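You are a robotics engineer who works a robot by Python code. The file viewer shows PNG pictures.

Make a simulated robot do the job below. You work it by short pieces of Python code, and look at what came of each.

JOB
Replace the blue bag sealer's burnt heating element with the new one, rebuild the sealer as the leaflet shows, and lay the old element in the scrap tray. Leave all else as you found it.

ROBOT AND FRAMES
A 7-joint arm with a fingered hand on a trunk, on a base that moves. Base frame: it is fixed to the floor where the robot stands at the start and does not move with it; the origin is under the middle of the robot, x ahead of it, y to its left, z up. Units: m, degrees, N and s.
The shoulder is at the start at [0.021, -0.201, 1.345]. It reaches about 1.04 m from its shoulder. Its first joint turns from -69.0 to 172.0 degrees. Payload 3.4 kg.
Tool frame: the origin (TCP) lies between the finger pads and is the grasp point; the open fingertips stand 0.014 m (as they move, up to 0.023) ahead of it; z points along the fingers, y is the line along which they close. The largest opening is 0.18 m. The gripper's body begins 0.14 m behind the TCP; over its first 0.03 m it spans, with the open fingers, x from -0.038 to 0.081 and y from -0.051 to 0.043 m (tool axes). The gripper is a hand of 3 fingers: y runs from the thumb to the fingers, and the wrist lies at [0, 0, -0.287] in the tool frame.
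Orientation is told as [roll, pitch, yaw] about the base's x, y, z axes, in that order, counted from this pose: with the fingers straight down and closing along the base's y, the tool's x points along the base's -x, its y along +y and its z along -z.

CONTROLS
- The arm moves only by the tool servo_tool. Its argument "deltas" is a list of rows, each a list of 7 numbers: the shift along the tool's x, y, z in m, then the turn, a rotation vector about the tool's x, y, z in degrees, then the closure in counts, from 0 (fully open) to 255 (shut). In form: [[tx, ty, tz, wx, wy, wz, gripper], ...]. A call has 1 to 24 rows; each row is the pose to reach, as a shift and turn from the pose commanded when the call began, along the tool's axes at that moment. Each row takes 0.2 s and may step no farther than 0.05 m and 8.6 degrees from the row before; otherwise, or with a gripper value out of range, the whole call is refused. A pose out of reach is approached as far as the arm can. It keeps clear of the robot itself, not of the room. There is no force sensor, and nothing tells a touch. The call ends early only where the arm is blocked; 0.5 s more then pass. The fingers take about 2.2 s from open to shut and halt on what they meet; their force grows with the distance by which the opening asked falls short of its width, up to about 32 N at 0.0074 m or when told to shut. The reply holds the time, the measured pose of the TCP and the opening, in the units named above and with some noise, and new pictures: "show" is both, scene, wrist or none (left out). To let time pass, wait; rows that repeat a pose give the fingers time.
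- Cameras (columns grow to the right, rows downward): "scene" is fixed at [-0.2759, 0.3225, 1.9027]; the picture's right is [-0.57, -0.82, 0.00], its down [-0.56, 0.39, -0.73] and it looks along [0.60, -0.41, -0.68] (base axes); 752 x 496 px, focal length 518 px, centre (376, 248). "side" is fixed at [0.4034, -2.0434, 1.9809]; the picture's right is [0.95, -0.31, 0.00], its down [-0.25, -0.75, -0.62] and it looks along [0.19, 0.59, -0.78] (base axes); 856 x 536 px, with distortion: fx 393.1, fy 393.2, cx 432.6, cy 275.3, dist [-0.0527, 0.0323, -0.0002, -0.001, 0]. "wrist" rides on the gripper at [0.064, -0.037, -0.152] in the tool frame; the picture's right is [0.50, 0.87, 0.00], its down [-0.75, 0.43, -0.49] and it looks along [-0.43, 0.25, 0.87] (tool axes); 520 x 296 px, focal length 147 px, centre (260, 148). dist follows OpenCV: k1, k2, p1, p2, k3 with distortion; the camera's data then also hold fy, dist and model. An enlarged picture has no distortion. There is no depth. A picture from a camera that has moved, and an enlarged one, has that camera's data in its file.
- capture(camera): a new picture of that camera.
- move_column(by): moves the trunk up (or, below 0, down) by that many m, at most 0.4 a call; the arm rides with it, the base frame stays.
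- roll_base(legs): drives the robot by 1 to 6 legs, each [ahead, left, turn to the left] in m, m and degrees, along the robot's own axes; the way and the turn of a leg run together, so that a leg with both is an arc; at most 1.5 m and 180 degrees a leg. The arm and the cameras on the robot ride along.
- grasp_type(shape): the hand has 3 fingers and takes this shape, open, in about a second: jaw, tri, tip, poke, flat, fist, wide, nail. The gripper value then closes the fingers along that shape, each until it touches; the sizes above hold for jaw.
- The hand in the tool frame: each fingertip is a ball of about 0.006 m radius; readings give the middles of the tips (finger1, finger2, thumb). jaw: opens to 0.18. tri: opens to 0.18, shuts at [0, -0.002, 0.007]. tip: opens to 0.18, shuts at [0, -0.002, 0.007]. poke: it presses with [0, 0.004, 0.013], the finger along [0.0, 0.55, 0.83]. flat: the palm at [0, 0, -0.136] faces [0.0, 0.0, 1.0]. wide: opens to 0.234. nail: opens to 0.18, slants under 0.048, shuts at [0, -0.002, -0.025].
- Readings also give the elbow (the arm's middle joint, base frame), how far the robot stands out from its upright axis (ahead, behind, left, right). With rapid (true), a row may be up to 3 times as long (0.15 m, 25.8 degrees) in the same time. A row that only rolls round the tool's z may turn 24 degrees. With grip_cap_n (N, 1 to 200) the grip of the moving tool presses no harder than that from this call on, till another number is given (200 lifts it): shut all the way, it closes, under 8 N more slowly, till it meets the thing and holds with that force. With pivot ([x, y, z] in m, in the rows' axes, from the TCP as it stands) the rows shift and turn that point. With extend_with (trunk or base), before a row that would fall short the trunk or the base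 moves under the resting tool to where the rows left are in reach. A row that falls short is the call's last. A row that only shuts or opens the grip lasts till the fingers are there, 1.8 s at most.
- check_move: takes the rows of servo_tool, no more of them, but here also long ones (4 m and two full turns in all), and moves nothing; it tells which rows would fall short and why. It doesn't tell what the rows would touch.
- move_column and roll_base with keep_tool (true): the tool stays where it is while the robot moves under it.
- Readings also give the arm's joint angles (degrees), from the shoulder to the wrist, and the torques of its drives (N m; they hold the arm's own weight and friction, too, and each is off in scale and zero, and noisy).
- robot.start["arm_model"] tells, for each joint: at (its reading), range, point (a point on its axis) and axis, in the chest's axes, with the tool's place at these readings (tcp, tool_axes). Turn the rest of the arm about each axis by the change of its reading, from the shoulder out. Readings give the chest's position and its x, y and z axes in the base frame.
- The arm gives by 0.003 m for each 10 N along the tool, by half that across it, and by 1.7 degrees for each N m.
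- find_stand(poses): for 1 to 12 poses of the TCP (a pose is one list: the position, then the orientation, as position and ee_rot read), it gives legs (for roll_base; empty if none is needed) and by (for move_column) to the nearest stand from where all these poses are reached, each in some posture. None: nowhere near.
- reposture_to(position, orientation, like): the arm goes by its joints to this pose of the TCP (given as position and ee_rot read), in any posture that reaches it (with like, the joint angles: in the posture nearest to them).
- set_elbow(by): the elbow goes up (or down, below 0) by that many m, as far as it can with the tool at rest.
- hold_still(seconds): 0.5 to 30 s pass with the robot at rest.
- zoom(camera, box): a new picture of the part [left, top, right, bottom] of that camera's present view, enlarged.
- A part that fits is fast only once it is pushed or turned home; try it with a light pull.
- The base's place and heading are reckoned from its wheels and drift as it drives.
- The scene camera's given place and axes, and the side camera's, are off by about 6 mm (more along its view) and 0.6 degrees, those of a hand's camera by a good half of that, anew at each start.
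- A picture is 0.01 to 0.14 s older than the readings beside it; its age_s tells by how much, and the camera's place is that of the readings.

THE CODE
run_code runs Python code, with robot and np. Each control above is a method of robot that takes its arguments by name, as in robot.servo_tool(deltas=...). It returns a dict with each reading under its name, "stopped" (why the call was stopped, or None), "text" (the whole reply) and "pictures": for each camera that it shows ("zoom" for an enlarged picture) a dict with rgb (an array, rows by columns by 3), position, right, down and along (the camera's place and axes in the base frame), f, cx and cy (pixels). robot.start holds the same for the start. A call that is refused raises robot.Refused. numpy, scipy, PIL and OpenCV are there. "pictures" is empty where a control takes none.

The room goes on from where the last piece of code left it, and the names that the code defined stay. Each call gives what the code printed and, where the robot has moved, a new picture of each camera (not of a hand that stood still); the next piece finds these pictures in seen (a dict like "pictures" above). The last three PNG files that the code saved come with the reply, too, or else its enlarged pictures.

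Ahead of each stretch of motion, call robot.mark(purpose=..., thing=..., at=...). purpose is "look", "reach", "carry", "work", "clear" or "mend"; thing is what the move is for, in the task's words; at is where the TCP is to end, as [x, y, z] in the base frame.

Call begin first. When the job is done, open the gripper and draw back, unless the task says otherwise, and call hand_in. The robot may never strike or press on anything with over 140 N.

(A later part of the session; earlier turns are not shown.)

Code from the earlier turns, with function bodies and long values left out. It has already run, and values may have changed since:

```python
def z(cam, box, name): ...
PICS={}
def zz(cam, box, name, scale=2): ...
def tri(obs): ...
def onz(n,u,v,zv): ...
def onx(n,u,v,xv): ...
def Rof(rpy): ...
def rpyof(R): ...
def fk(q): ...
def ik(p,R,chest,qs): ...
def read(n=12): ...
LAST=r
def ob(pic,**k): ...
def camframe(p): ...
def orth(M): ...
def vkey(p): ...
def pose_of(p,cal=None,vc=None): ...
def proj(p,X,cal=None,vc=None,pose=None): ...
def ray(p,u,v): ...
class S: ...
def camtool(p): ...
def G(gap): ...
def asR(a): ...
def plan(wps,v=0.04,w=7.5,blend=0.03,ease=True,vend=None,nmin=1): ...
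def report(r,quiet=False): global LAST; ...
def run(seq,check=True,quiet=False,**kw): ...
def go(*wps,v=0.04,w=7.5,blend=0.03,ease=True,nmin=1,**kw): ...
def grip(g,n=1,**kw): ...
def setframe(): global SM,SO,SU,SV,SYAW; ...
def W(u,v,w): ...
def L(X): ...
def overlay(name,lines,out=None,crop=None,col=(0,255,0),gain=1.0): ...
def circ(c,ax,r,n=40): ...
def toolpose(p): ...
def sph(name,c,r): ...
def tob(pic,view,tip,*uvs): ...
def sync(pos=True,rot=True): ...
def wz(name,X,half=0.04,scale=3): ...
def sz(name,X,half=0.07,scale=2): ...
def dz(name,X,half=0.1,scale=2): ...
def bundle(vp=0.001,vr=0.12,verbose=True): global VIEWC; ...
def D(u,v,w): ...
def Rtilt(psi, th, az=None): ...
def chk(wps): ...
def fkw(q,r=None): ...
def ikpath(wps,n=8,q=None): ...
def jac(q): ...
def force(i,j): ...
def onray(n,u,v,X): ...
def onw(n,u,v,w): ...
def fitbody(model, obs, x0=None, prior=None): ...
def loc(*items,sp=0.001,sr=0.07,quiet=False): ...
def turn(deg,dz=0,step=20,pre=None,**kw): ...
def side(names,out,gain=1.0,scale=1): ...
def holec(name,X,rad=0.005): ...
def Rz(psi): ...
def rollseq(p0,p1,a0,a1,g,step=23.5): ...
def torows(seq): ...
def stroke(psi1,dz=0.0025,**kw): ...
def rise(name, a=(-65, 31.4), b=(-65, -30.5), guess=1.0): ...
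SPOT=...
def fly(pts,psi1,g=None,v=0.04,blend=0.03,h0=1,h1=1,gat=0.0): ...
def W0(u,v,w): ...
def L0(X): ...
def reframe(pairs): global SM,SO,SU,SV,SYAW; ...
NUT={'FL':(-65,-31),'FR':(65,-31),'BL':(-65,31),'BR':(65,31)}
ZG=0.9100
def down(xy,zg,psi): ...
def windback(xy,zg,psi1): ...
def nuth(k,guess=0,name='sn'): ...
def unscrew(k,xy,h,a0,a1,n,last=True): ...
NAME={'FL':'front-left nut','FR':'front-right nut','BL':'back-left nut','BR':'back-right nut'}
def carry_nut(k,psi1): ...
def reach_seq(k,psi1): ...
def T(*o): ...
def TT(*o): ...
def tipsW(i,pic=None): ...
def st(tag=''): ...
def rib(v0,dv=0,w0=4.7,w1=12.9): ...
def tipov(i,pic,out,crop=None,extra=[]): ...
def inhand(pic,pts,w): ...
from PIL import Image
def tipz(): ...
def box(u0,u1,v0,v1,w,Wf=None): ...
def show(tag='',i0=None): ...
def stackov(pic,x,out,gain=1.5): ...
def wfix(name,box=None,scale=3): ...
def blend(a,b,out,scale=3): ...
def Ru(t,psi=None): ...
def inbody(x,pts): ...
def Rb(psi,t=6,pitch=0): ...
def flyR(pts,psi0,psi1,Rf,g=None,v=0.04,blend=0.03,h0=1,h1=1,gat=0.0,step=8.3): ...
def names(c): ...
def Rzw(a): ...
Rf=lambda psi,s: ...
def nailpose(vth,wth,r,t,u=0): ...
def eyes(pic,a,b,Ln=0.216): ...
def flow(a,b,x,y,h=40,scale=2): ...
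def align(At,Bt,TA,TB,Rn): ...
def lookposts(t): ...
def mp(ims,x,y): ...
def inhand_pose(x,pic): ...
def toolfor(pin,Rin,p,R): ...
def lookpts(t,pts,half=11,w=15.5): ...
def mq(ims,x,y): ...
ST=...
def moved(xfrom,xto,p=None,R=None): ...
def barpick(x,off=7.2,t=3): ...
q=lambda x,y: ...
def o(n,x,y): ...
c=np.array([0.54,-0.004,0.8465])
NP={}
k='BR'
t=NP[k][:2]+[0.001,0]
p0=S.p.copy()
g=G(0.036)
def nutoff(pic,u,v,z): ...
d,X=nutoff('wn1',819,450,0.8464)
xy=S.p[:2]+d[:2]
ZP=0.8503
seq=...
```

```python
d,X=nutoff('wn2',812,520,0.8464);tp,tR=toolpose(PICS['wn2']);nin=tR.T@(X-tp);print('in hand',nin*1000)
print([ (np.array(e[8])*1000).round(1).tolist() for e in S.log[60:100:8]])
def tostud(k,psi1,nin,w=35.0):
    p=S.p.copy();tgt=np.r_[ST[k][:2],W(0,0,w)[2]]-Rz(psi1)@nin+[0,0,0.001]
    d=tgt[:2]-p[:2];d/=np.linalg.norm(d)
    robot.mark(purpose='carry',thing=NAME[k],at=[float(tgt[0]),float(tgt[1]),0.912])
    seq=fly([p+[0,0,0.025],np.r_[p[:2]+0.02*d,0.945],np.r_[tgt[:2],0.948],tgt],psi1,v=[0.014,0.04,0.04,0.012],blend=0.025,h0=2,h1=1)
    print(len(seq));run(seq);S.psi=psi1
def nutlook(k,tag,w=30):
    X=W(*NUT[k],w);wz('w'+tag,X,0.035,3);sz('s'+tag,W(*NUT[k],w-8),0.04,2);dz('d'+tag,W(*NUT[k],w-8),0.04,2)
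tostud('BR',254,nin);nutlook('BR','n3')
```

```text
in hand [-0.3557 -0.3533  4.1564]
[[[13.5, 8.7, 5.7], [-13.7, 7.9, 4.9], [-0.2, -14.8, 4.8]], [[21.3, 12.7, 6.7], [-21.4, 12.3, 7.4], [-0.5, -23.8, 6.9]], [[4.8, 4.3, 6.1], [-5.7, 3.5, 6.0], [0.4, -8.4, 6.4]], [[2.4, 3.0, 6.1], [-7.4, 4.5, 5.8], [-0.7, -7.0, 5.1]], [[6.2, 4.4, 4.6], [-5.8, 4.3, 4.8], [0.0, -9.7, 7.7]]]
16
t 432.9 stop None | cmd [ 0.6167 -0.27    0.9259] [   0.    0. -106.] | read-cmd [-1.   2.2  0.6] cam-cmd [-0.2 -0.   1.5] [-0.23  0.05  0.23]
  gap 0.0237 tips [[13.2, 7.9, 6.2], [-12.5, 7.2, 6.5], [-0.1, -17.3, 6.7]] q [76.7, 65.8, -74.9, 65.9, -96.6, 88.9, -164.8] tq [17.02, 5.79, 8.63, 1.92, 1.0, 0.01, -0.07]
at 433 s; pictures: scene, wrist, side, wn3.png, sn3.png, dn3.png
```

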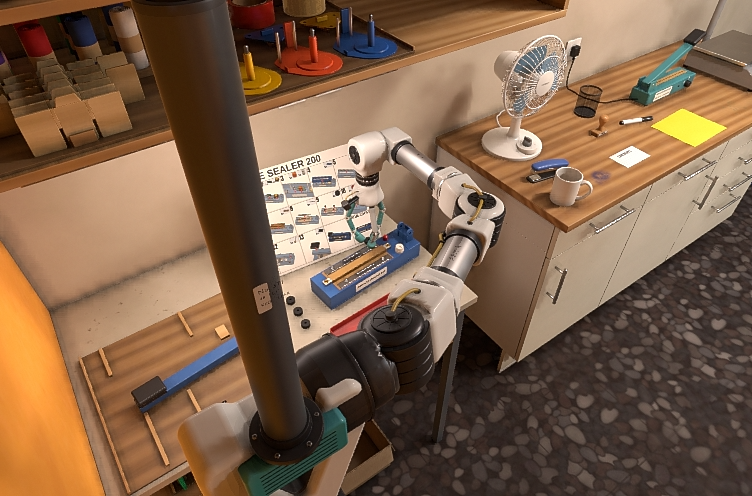

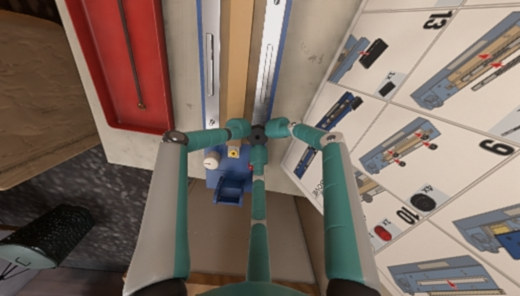

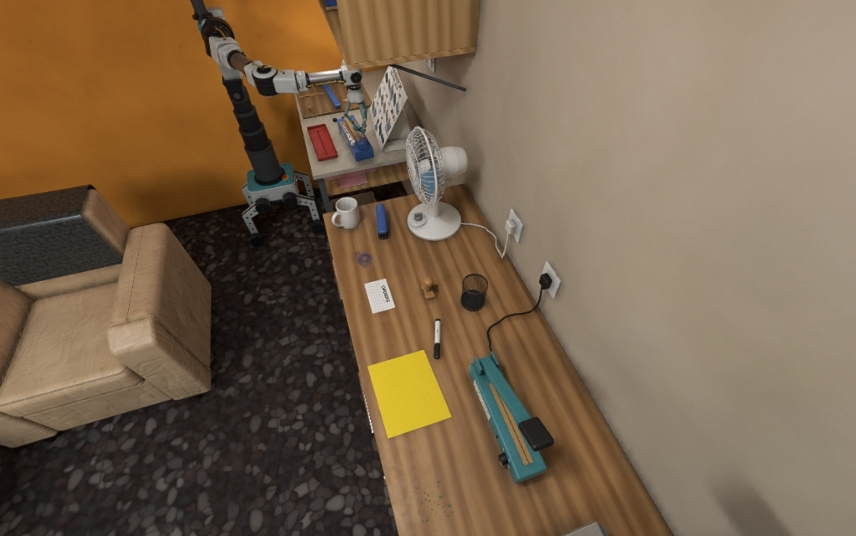

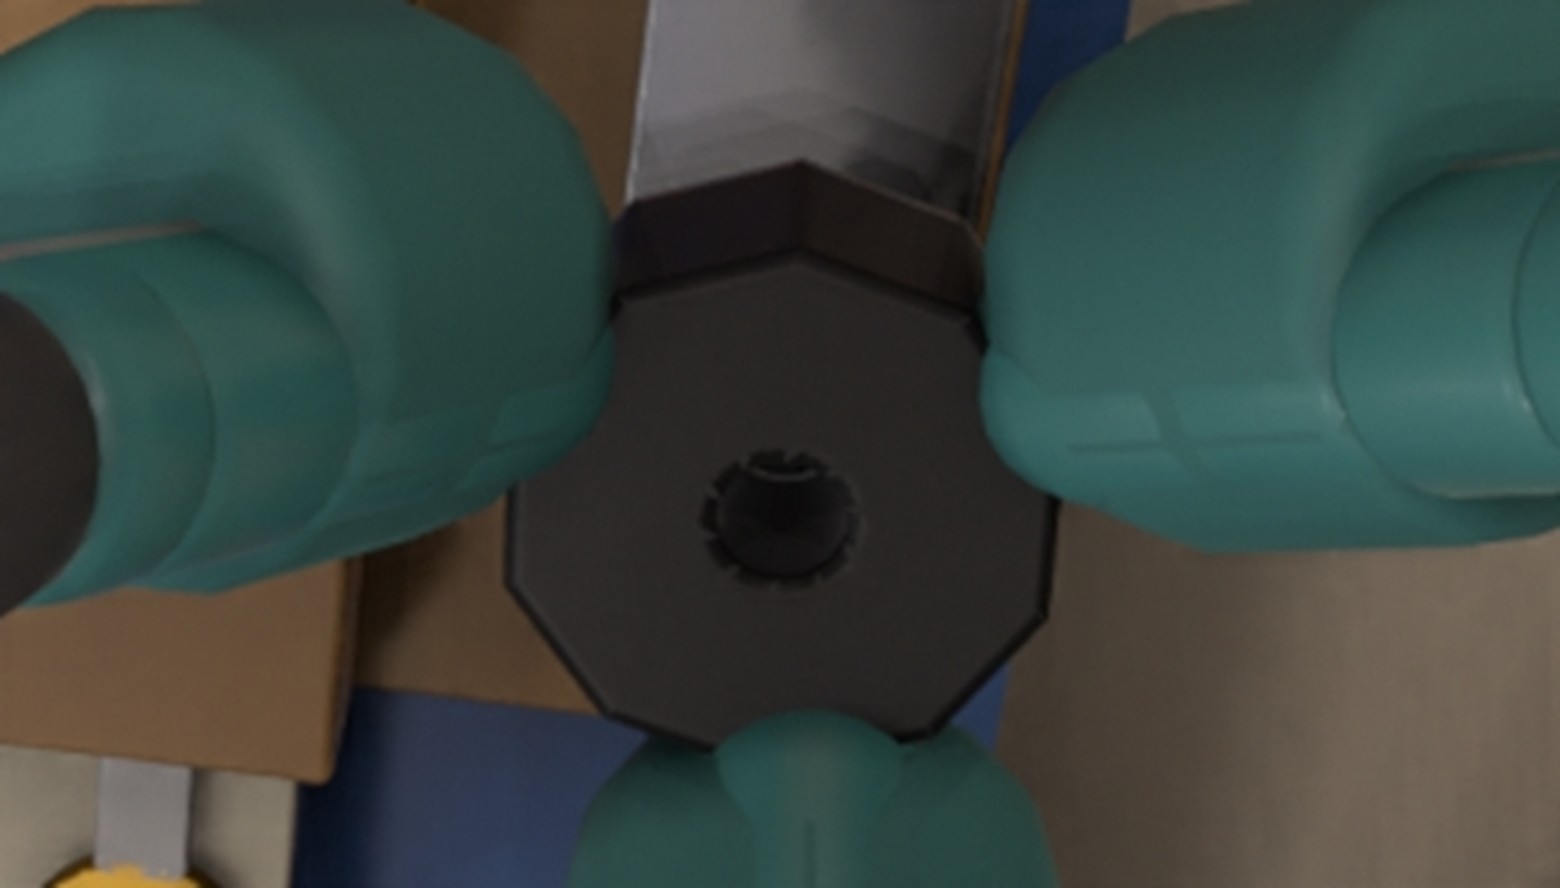

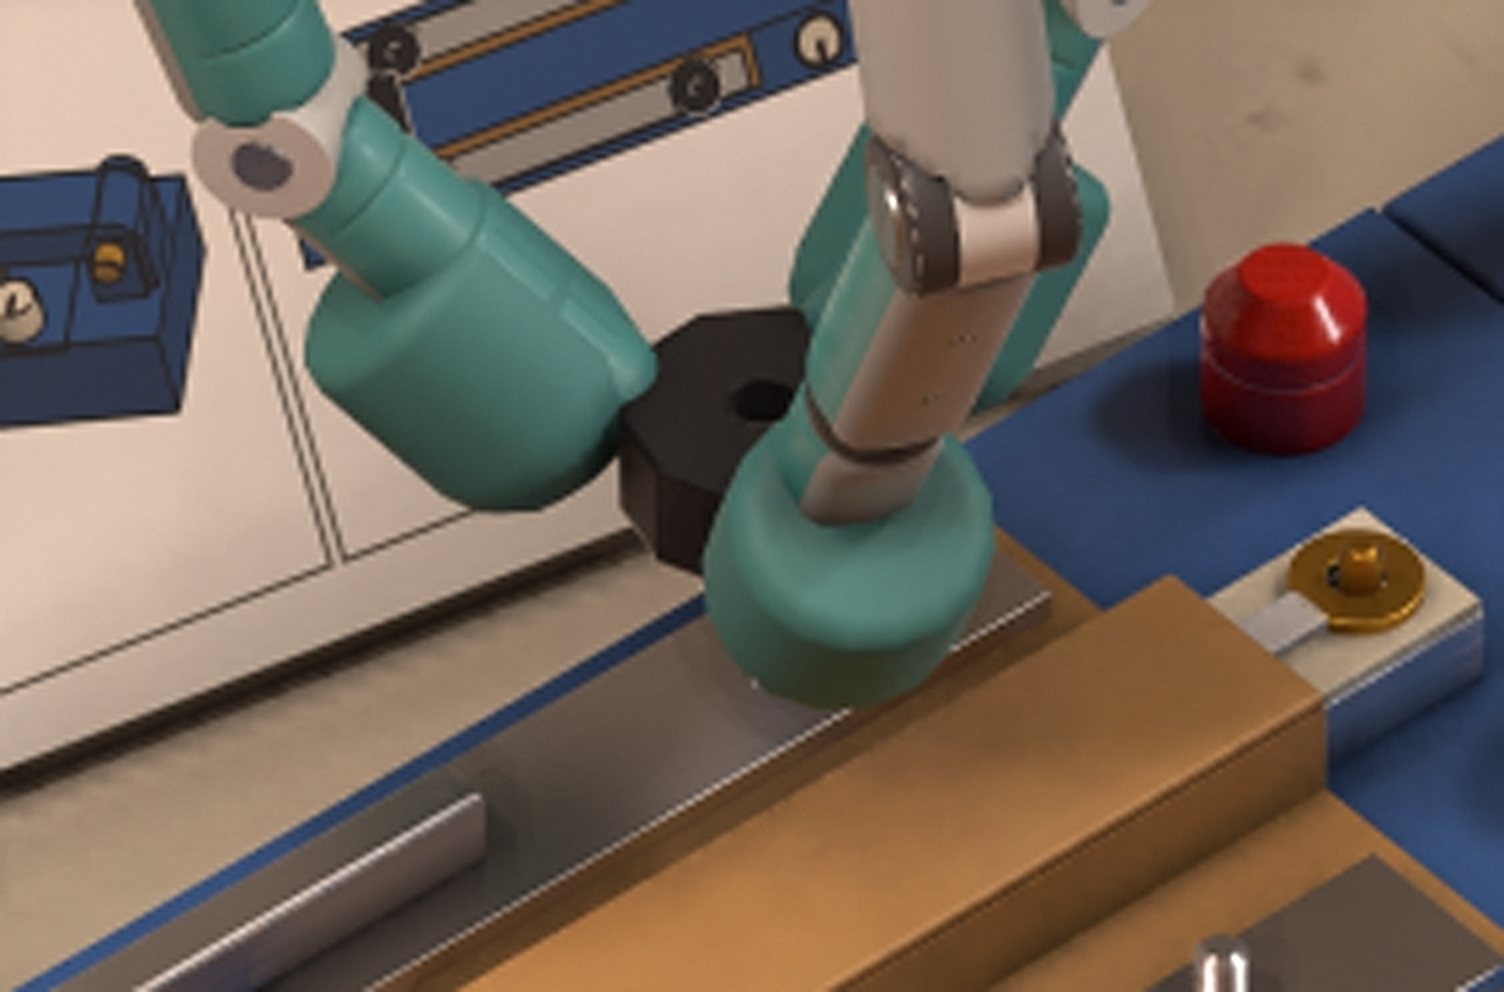

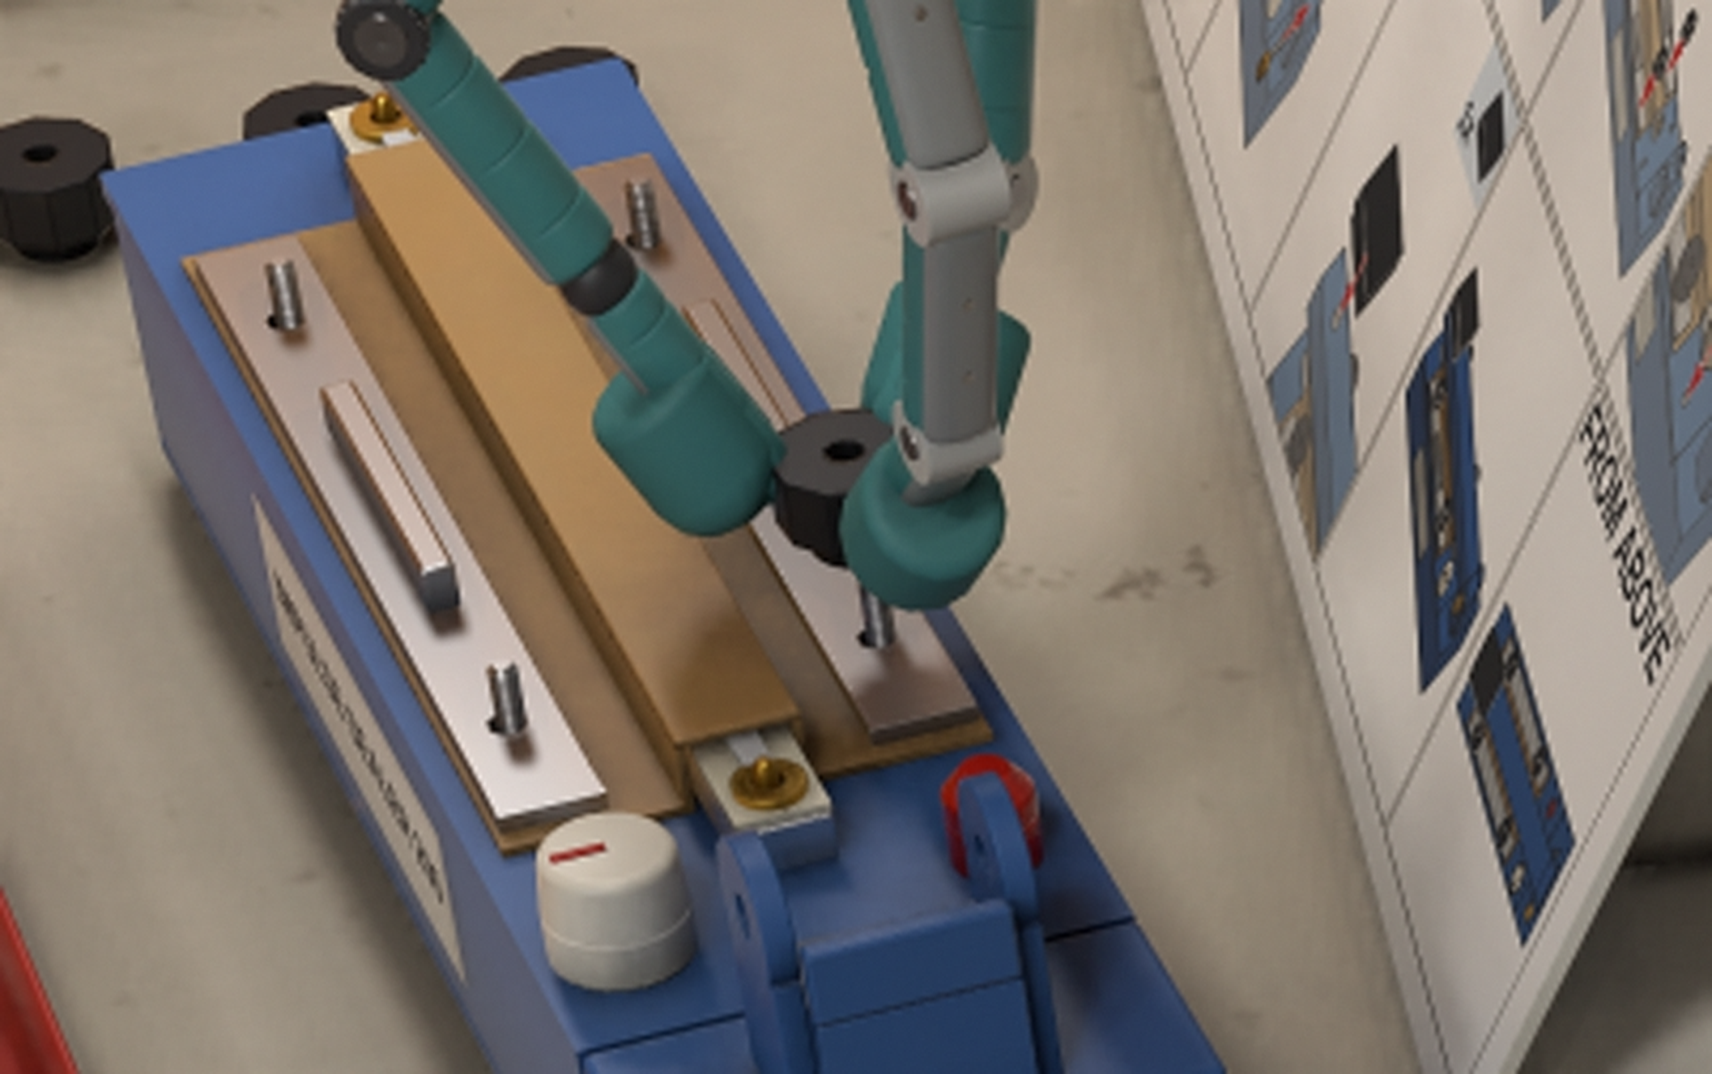

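```python
print(T(('sn3',764,400),('dn3',842,450)));print(T(('sn3',764,400),('dn3',842,450),('wn3',779,519)))
print(L(ST['BR']))
X,_=tri([('sn3',764,400),('dn3',842,450)]);tp,tR=toolpose(PICS['wn3']);print(tR.T@(X-tp)*1000,L(tp),L(S.p), L(onz('wn3',779,519,X[2])))
def ringov(pic,c,r,z):
    pts=[proj(pic,c+np.array([r*np.cos(a),r*np.sin(a),0])*0.001+[0,0,z*0.001]) for a in np.linspace(0,2*np.pi,60)];return pts
from PIL import ImageDraw
outs=[]
for pic,bx in (('sn3',(560,250,1000,690)),('dn3',(730,380,1010,660))):
    im=Image.fromarray(np.clip((np.array(Image.open(pic+'.png').convert('RGB'))/255.)**(1/1.8)*255,0,255).astype('uint8'));dr=ImageDraw.Draw(im)
    for r,z in ((3,0),(12,0),(12,-11)):
        for u,v in ringov(pic,X,r,z): dr.point((u,v),fill=(255,255,0))
    outs.append(im.crop(bx).resize((760,760),Image.LANCZOS))
M=Image.new('RGB',(1520,760));M.paste(outs[0],(0,0));M.paste(outs[1],(760,0));M.save('ov.png')
```

```text
(array([64. , 29.7, 38. ]), 0.0)
(array([64.2, 29.9, 38.1]), 0.3)
[64.7788 31.2347 15.3341]
[-0.0681 -1.8325  3.611 ] [64.5762 31.4765 41.6144] [64.5785 31.6943 40.1564] [64.4884 30.0584 38.0031]
at 433 s; pictures: ov.png
```

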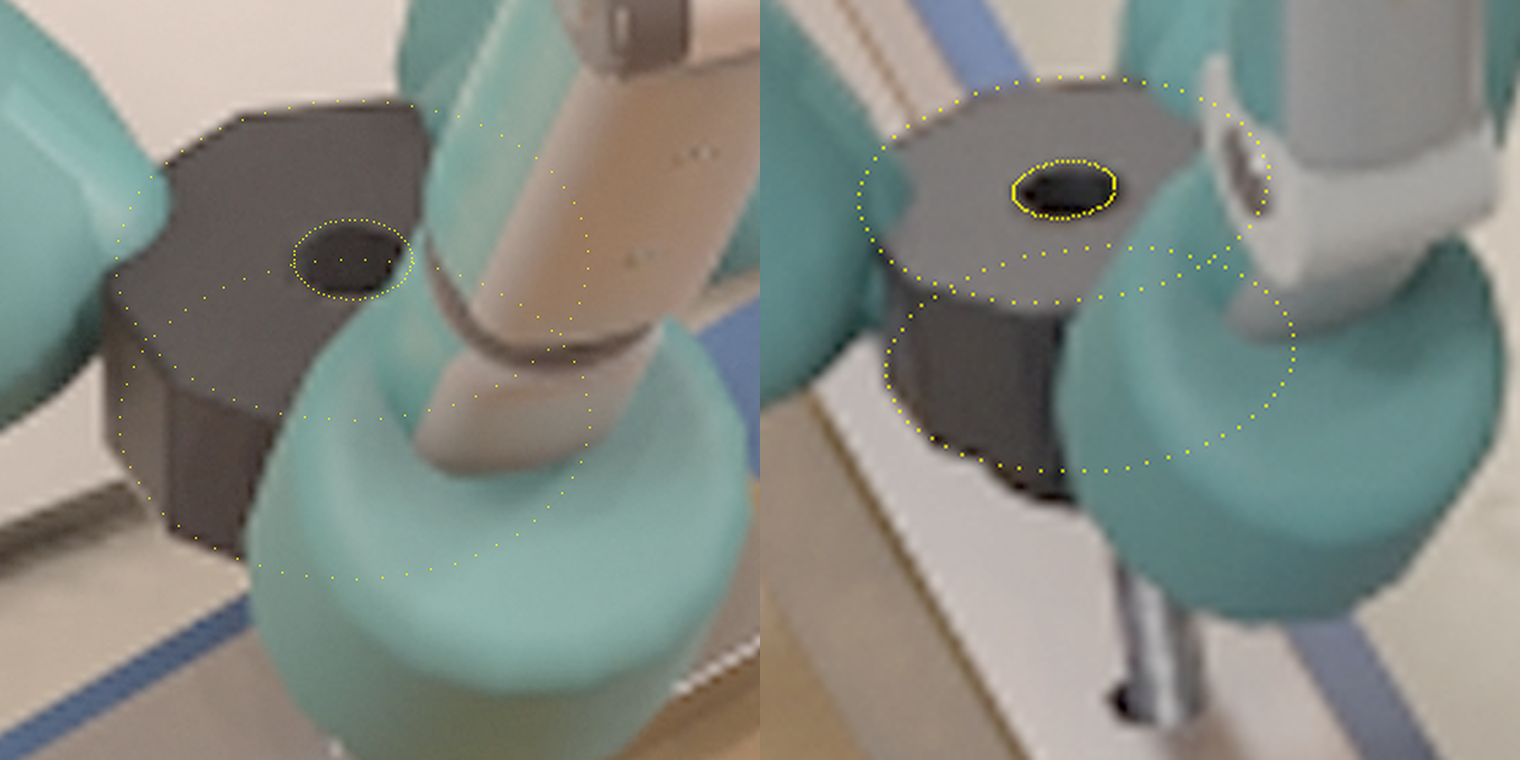

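```python
I0=len(S.log)-1
p1=S.p+D(0.7,1.45,0)
seq=[(p1+D(0,0,-d),S.R,255) for d in (1.5,4,6,7.5,9,10.5)]
run(seq,quiet=True);show();nutlook('BR','n4',w=27)
```

```text
t 434.7 cmd [65.3 33.1 29.7] read [63.9 32.4 30.7] cam [66.2 32.6 29.8] [[13.4, 6.6, 5.5], [-13.3, 6.2, 6.1], [-0.1, -17.3, 6.7]] [-0.1  0.2 -0.4] 0.0237
at 435 s; pictures: scene, wrist, side, wn4.png, sn4.png, dn4.png
```

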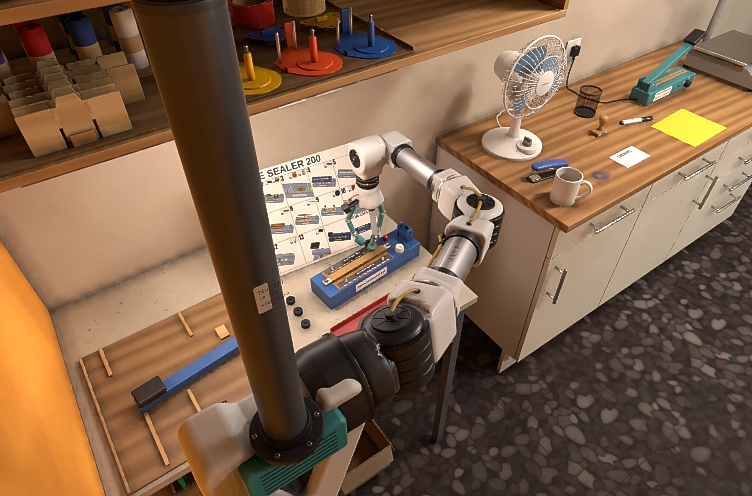

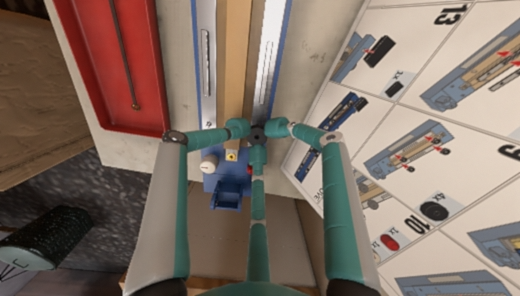

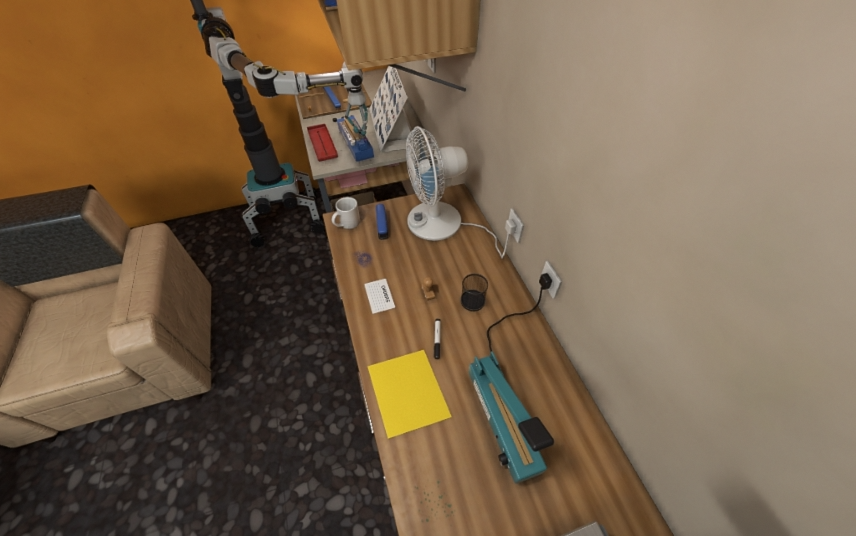

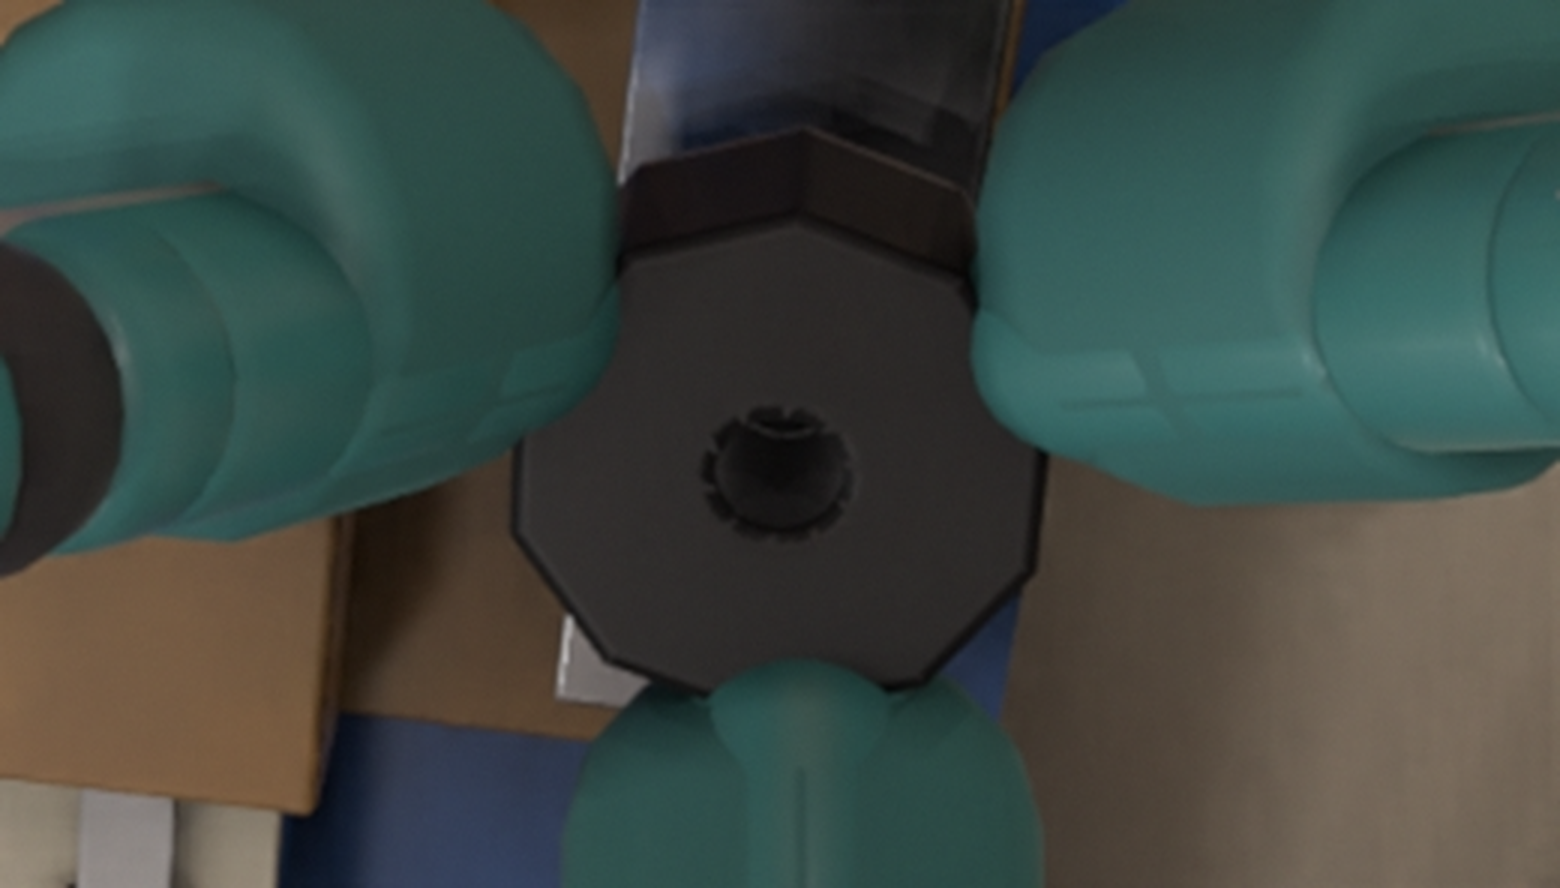

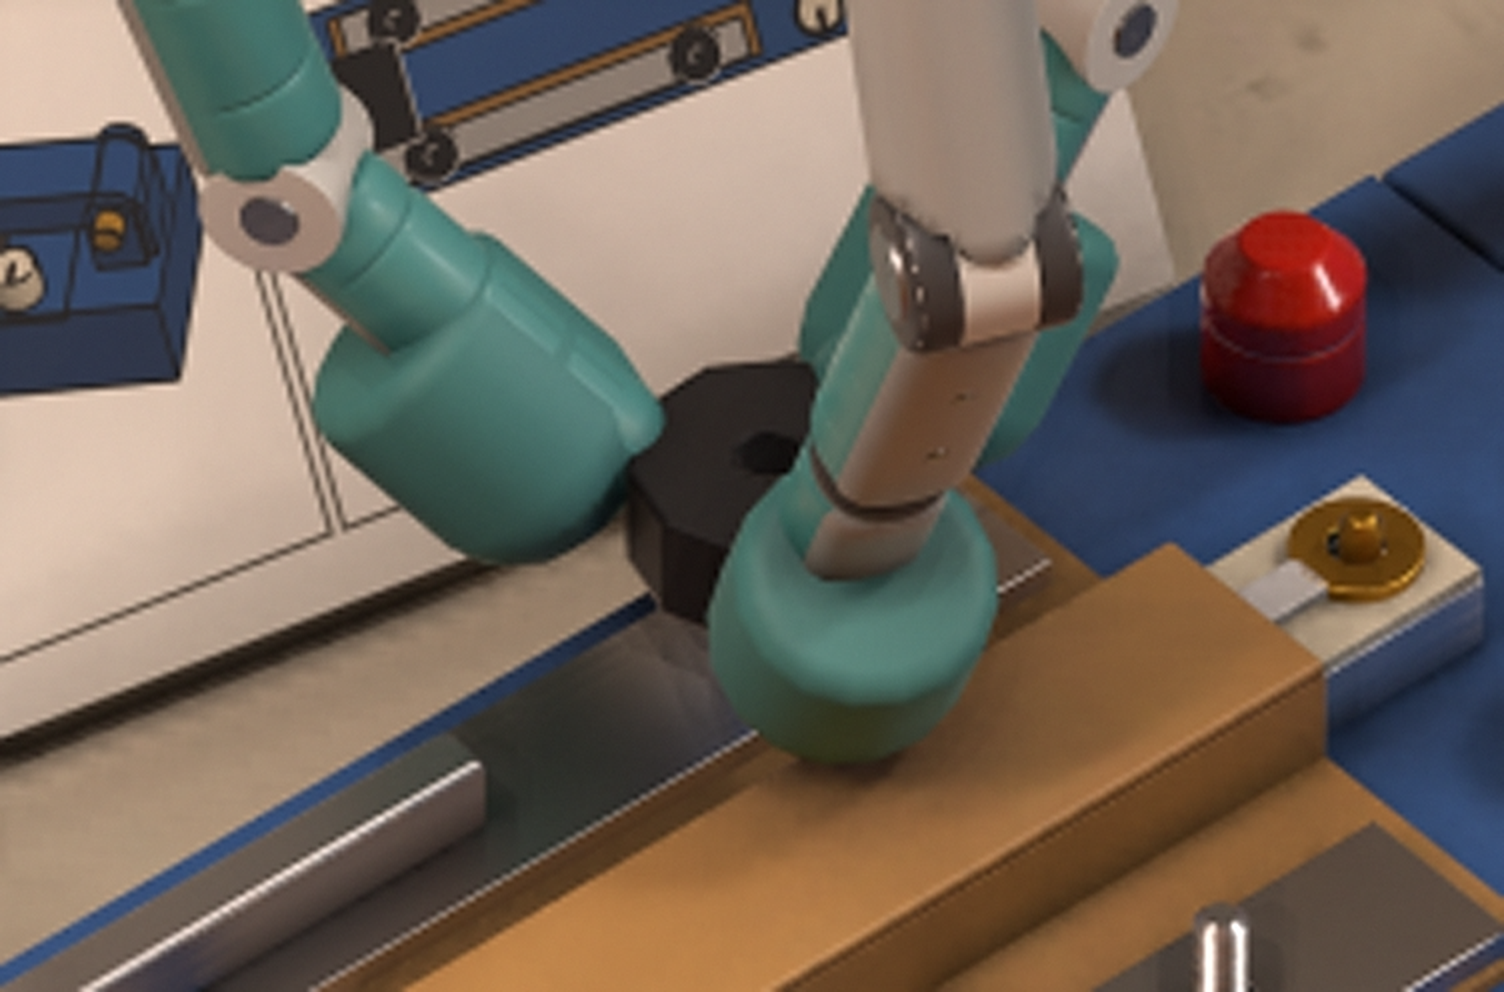

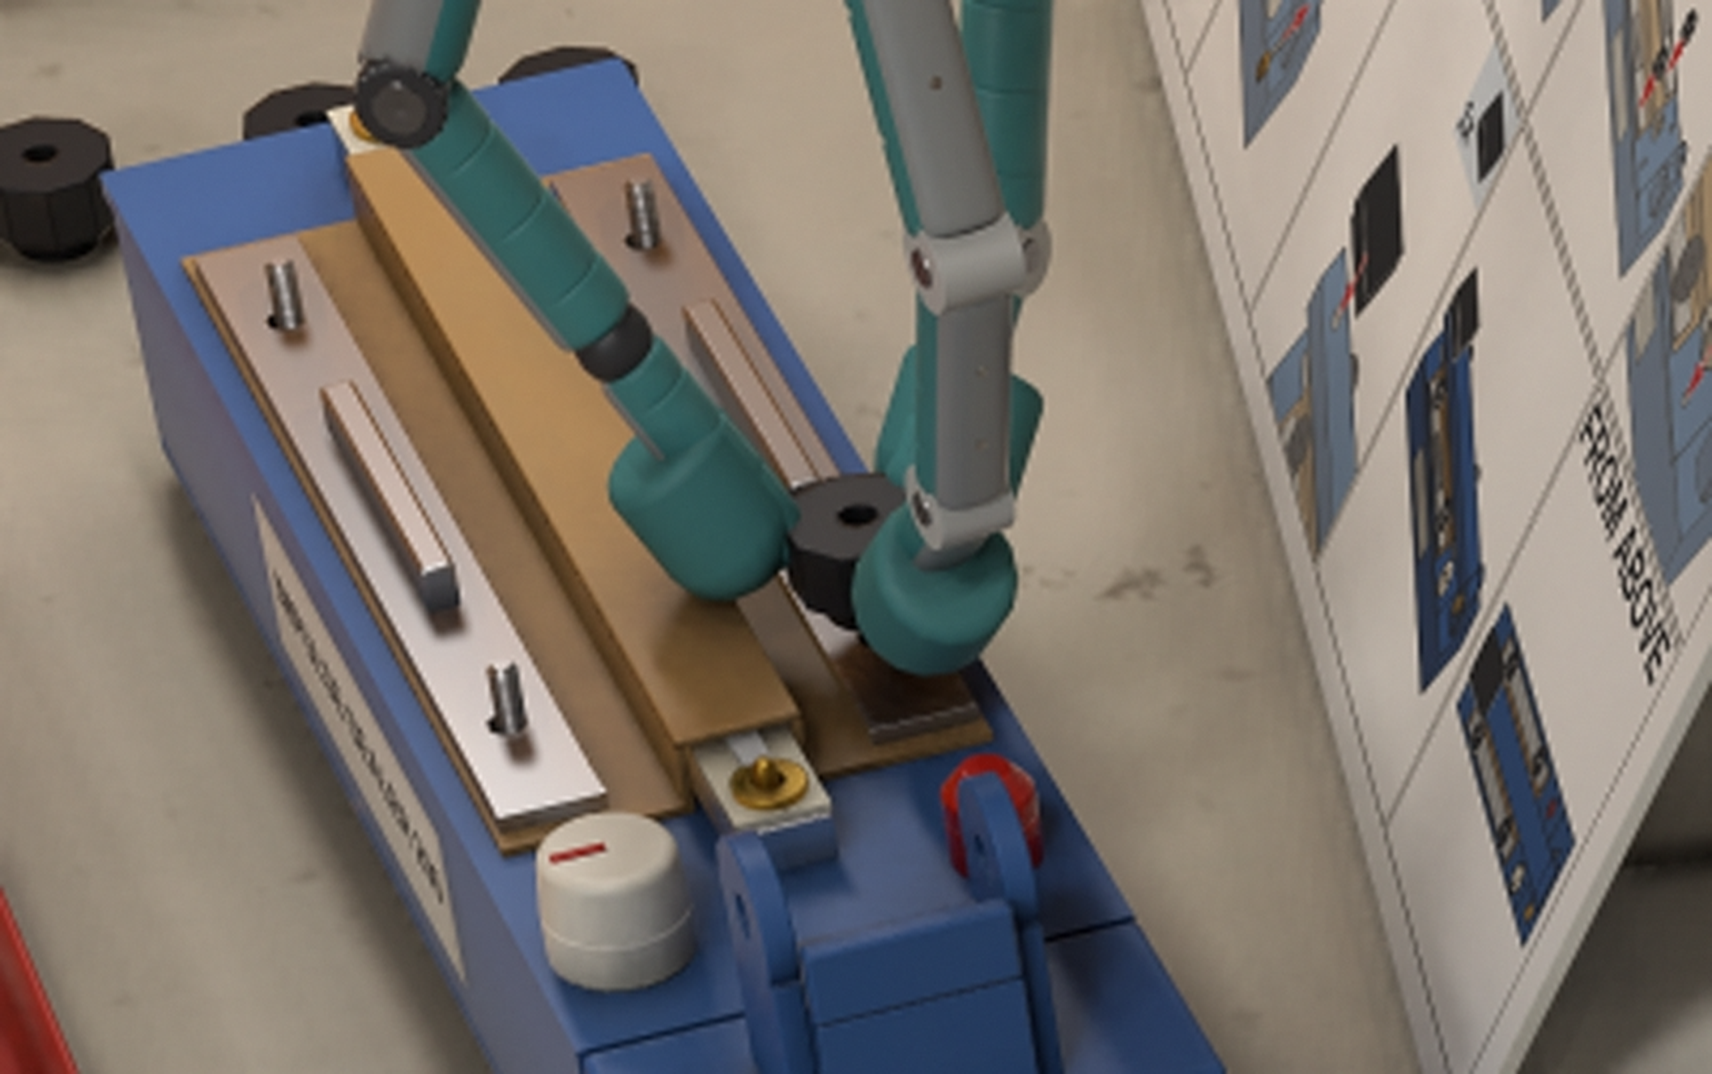

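```python
print(T(('sn4',770,452),('dn4',856,514)))
p1=S.p.copy()
run([(p1+D(0,0,-d),S.R,255) for d in (1.8,3.4,4.5)],quiet=True);show();print(nuth('BR',2.4))
def screw(k,psi1,dz,keep=1.0,**kw):
    c=ST[k][:2];e=(S.R.T@np.r_[c-S.p[:2],0]);z0=S.p[2];a0=S.psi
    n=int(np.ceil((a0-10-psi1)/23.5));angs=[a0-10-(a0-10-psi1)*i/n for i in range(n+1)];seq=[]
    for i,a in enumerate(angs):
        s=(a0-a)/(a0-psi1);R=Rz(a);seq.append((np.r_[c,z0+dz*s]-R@e*(1-(1-keep)*s),R,255))
    r=run(seq,**kw);S.psi=psi1;return r
robot.mark(purpose='work',thing=NAME['BR'],at=[float(ST['BR'][0]),float(ST['BR'][1]),0.9095])
try:
    screw('BR',-48,-0.0008,0.6,quiet=True);show();print(nuth('BR',1.8),LAST['joint angles'],LAST['joint torques'])
except robot.Refused as ex: print('refused',ex)
```

```text
(array([64.9, 30.2, 27.1]), 0.0)
 t 435.4 cmd [65.3 33.1 25.2] read [64.1 34.  26.3] cam [65.1 33.4 25.4] [[13.4, 6.6, 5.5], [-13.2, 7.2, 6.4], [-0.1, -17.3, 6.7]] [-1.2 -2.2 -2.2] 0.0237
(2.18, 0.09)
 t 438.7 cmd [64.  32.1 24.4] read [63.  34.7 26. ] cam [63.5 33.  25.1] [[13.4, 6.6, 5.5], [-12.5, 6.1, 6.0], [-0.1, -17.3, 6.7]] [ 1.4 -3.7 -1.6] 0.0247
(1.56, 0.01) [72.7, 65.0, -70.5, 65.1, -98.4, 88.9, 136.7] [15.19, 7.71, 6.51, 1.12, 0.39, 1.03, -0.06]
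at 439 s; pictures: scene, wrist, side, sn.png
```

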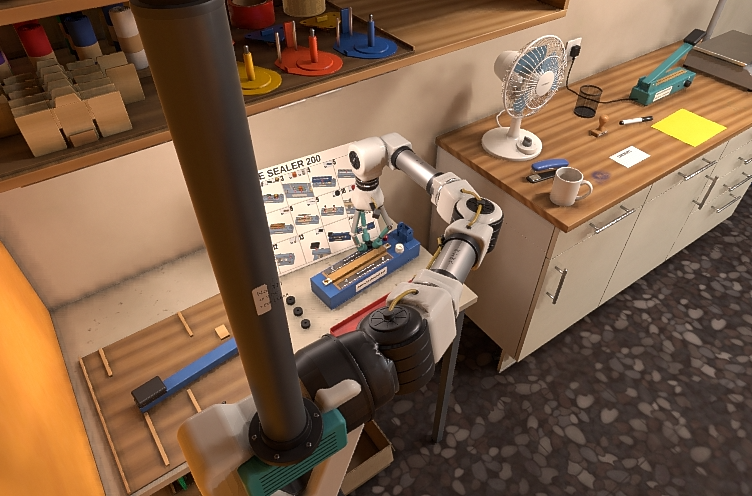

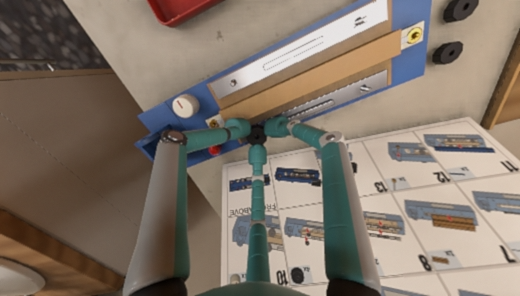

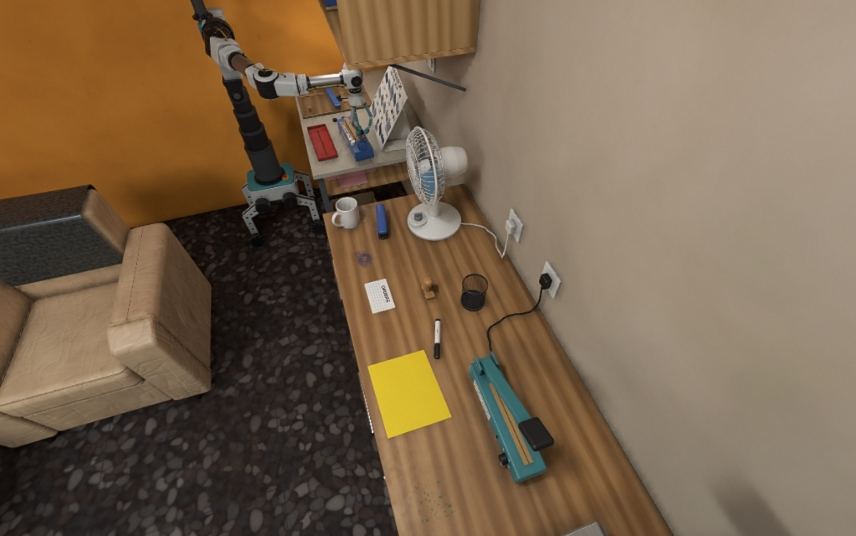

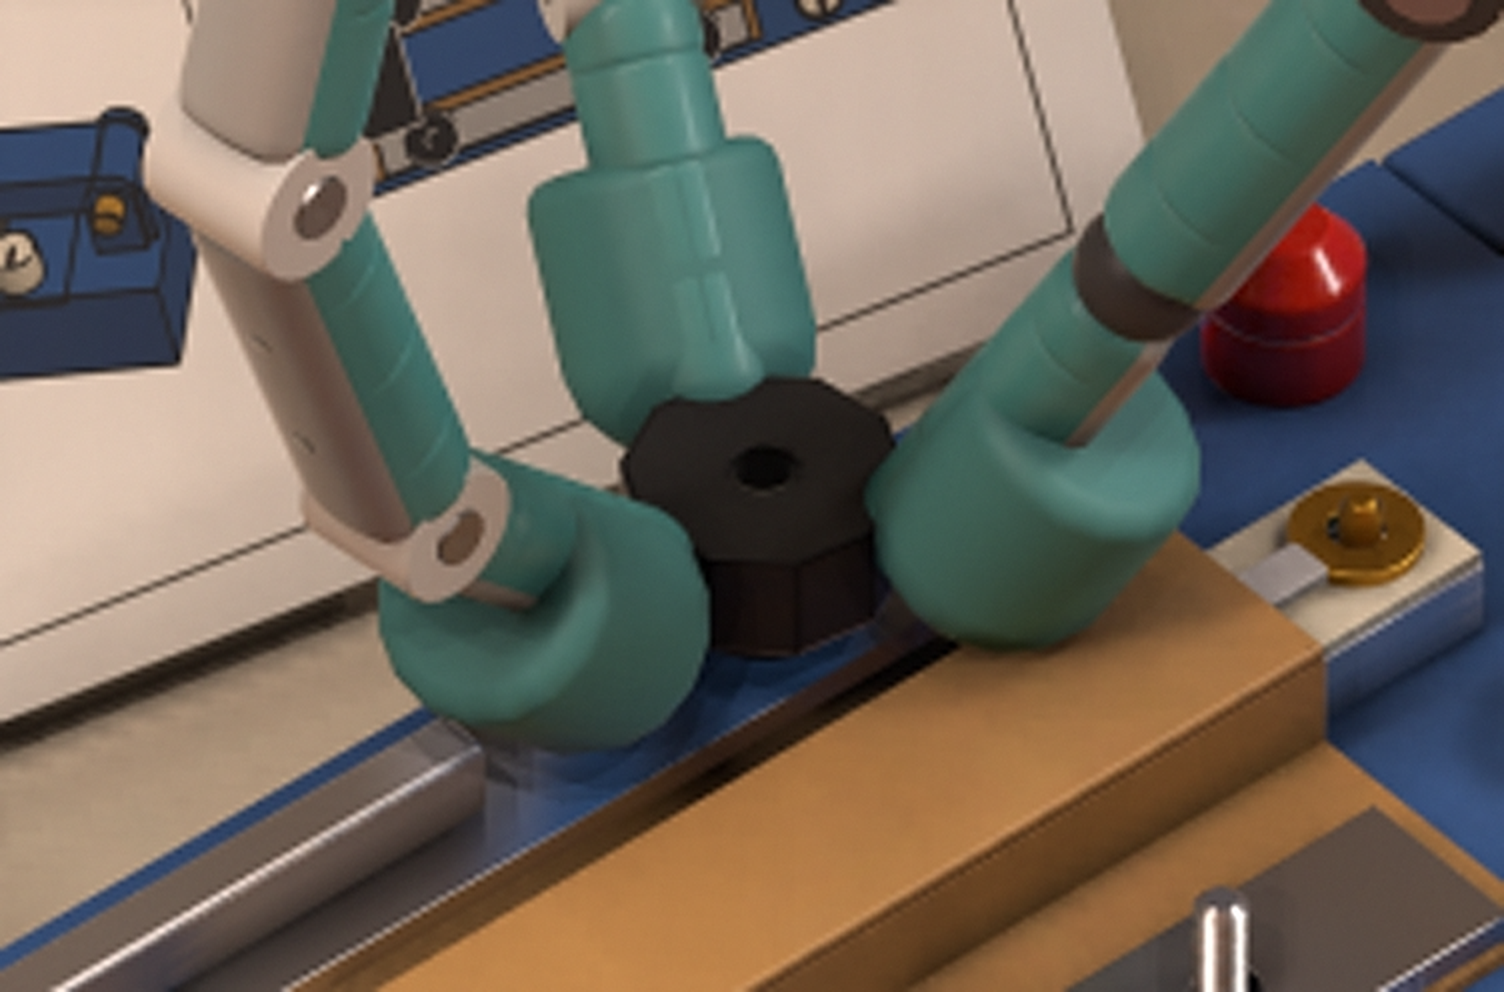

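```python
TI={'BR':302}
def screwon(k,h,a0,a1,n):
    xy=ST[k][:2]
    for i in range(n):
        zg=ZG+h/1000-0.0002
        robot.mark(purpose='work',thing=NAME[k],at=[float(xy[0]),float(xy[1]),zg])
        run(windback(xy,zg,a0),quiet=True);S.psi=a0;I2=len(S.log)-1
        stroke(a1,dz=-0.0008*(a0-a1)/360,quiet=True);TI[k]+=a0-a1
        h1,e=nuth(k,h-0.8*(a0-a1)/360,'sn');print(k,TI[k],'h',h1,e,force(I2,-1)[0],LAST['finger_gap'],'q7',LAST['joint angles'][6],'tq7',S.log[I2][7][6],LAST['joint torques'][6],tipz())
        dh=h-h1;h=h1
        if dh<0.35 or h<0.55: break
    return h
h=screwon('BR',1.56,254,-48,2)
wz('wn5',W(*NUT['BR'],21),0.035,3)
```

```text
BR 604 h 0.84 0.01 [-1.9 -2.7 -0.2] 0.0281 q7 136.5 tq7 -0.07 -0.04 [[13.9, 7.7, 6.4], [-14.1, 7.9, 5.2], [-0.2, -15.8, 4.7]]
BR 906 h 0.18 0.1 [-0.4  1.1  0.9] 0.0264 q7 136.9 tq7 -0.07 -0.02 [[13.0, 7.5, 5.7], [-13.5, 7.9, 5.4], [0.1, -15.3, 5.3]]
at 454 s; pictures: scene, wrist, side, sn.png, wn5.png
```

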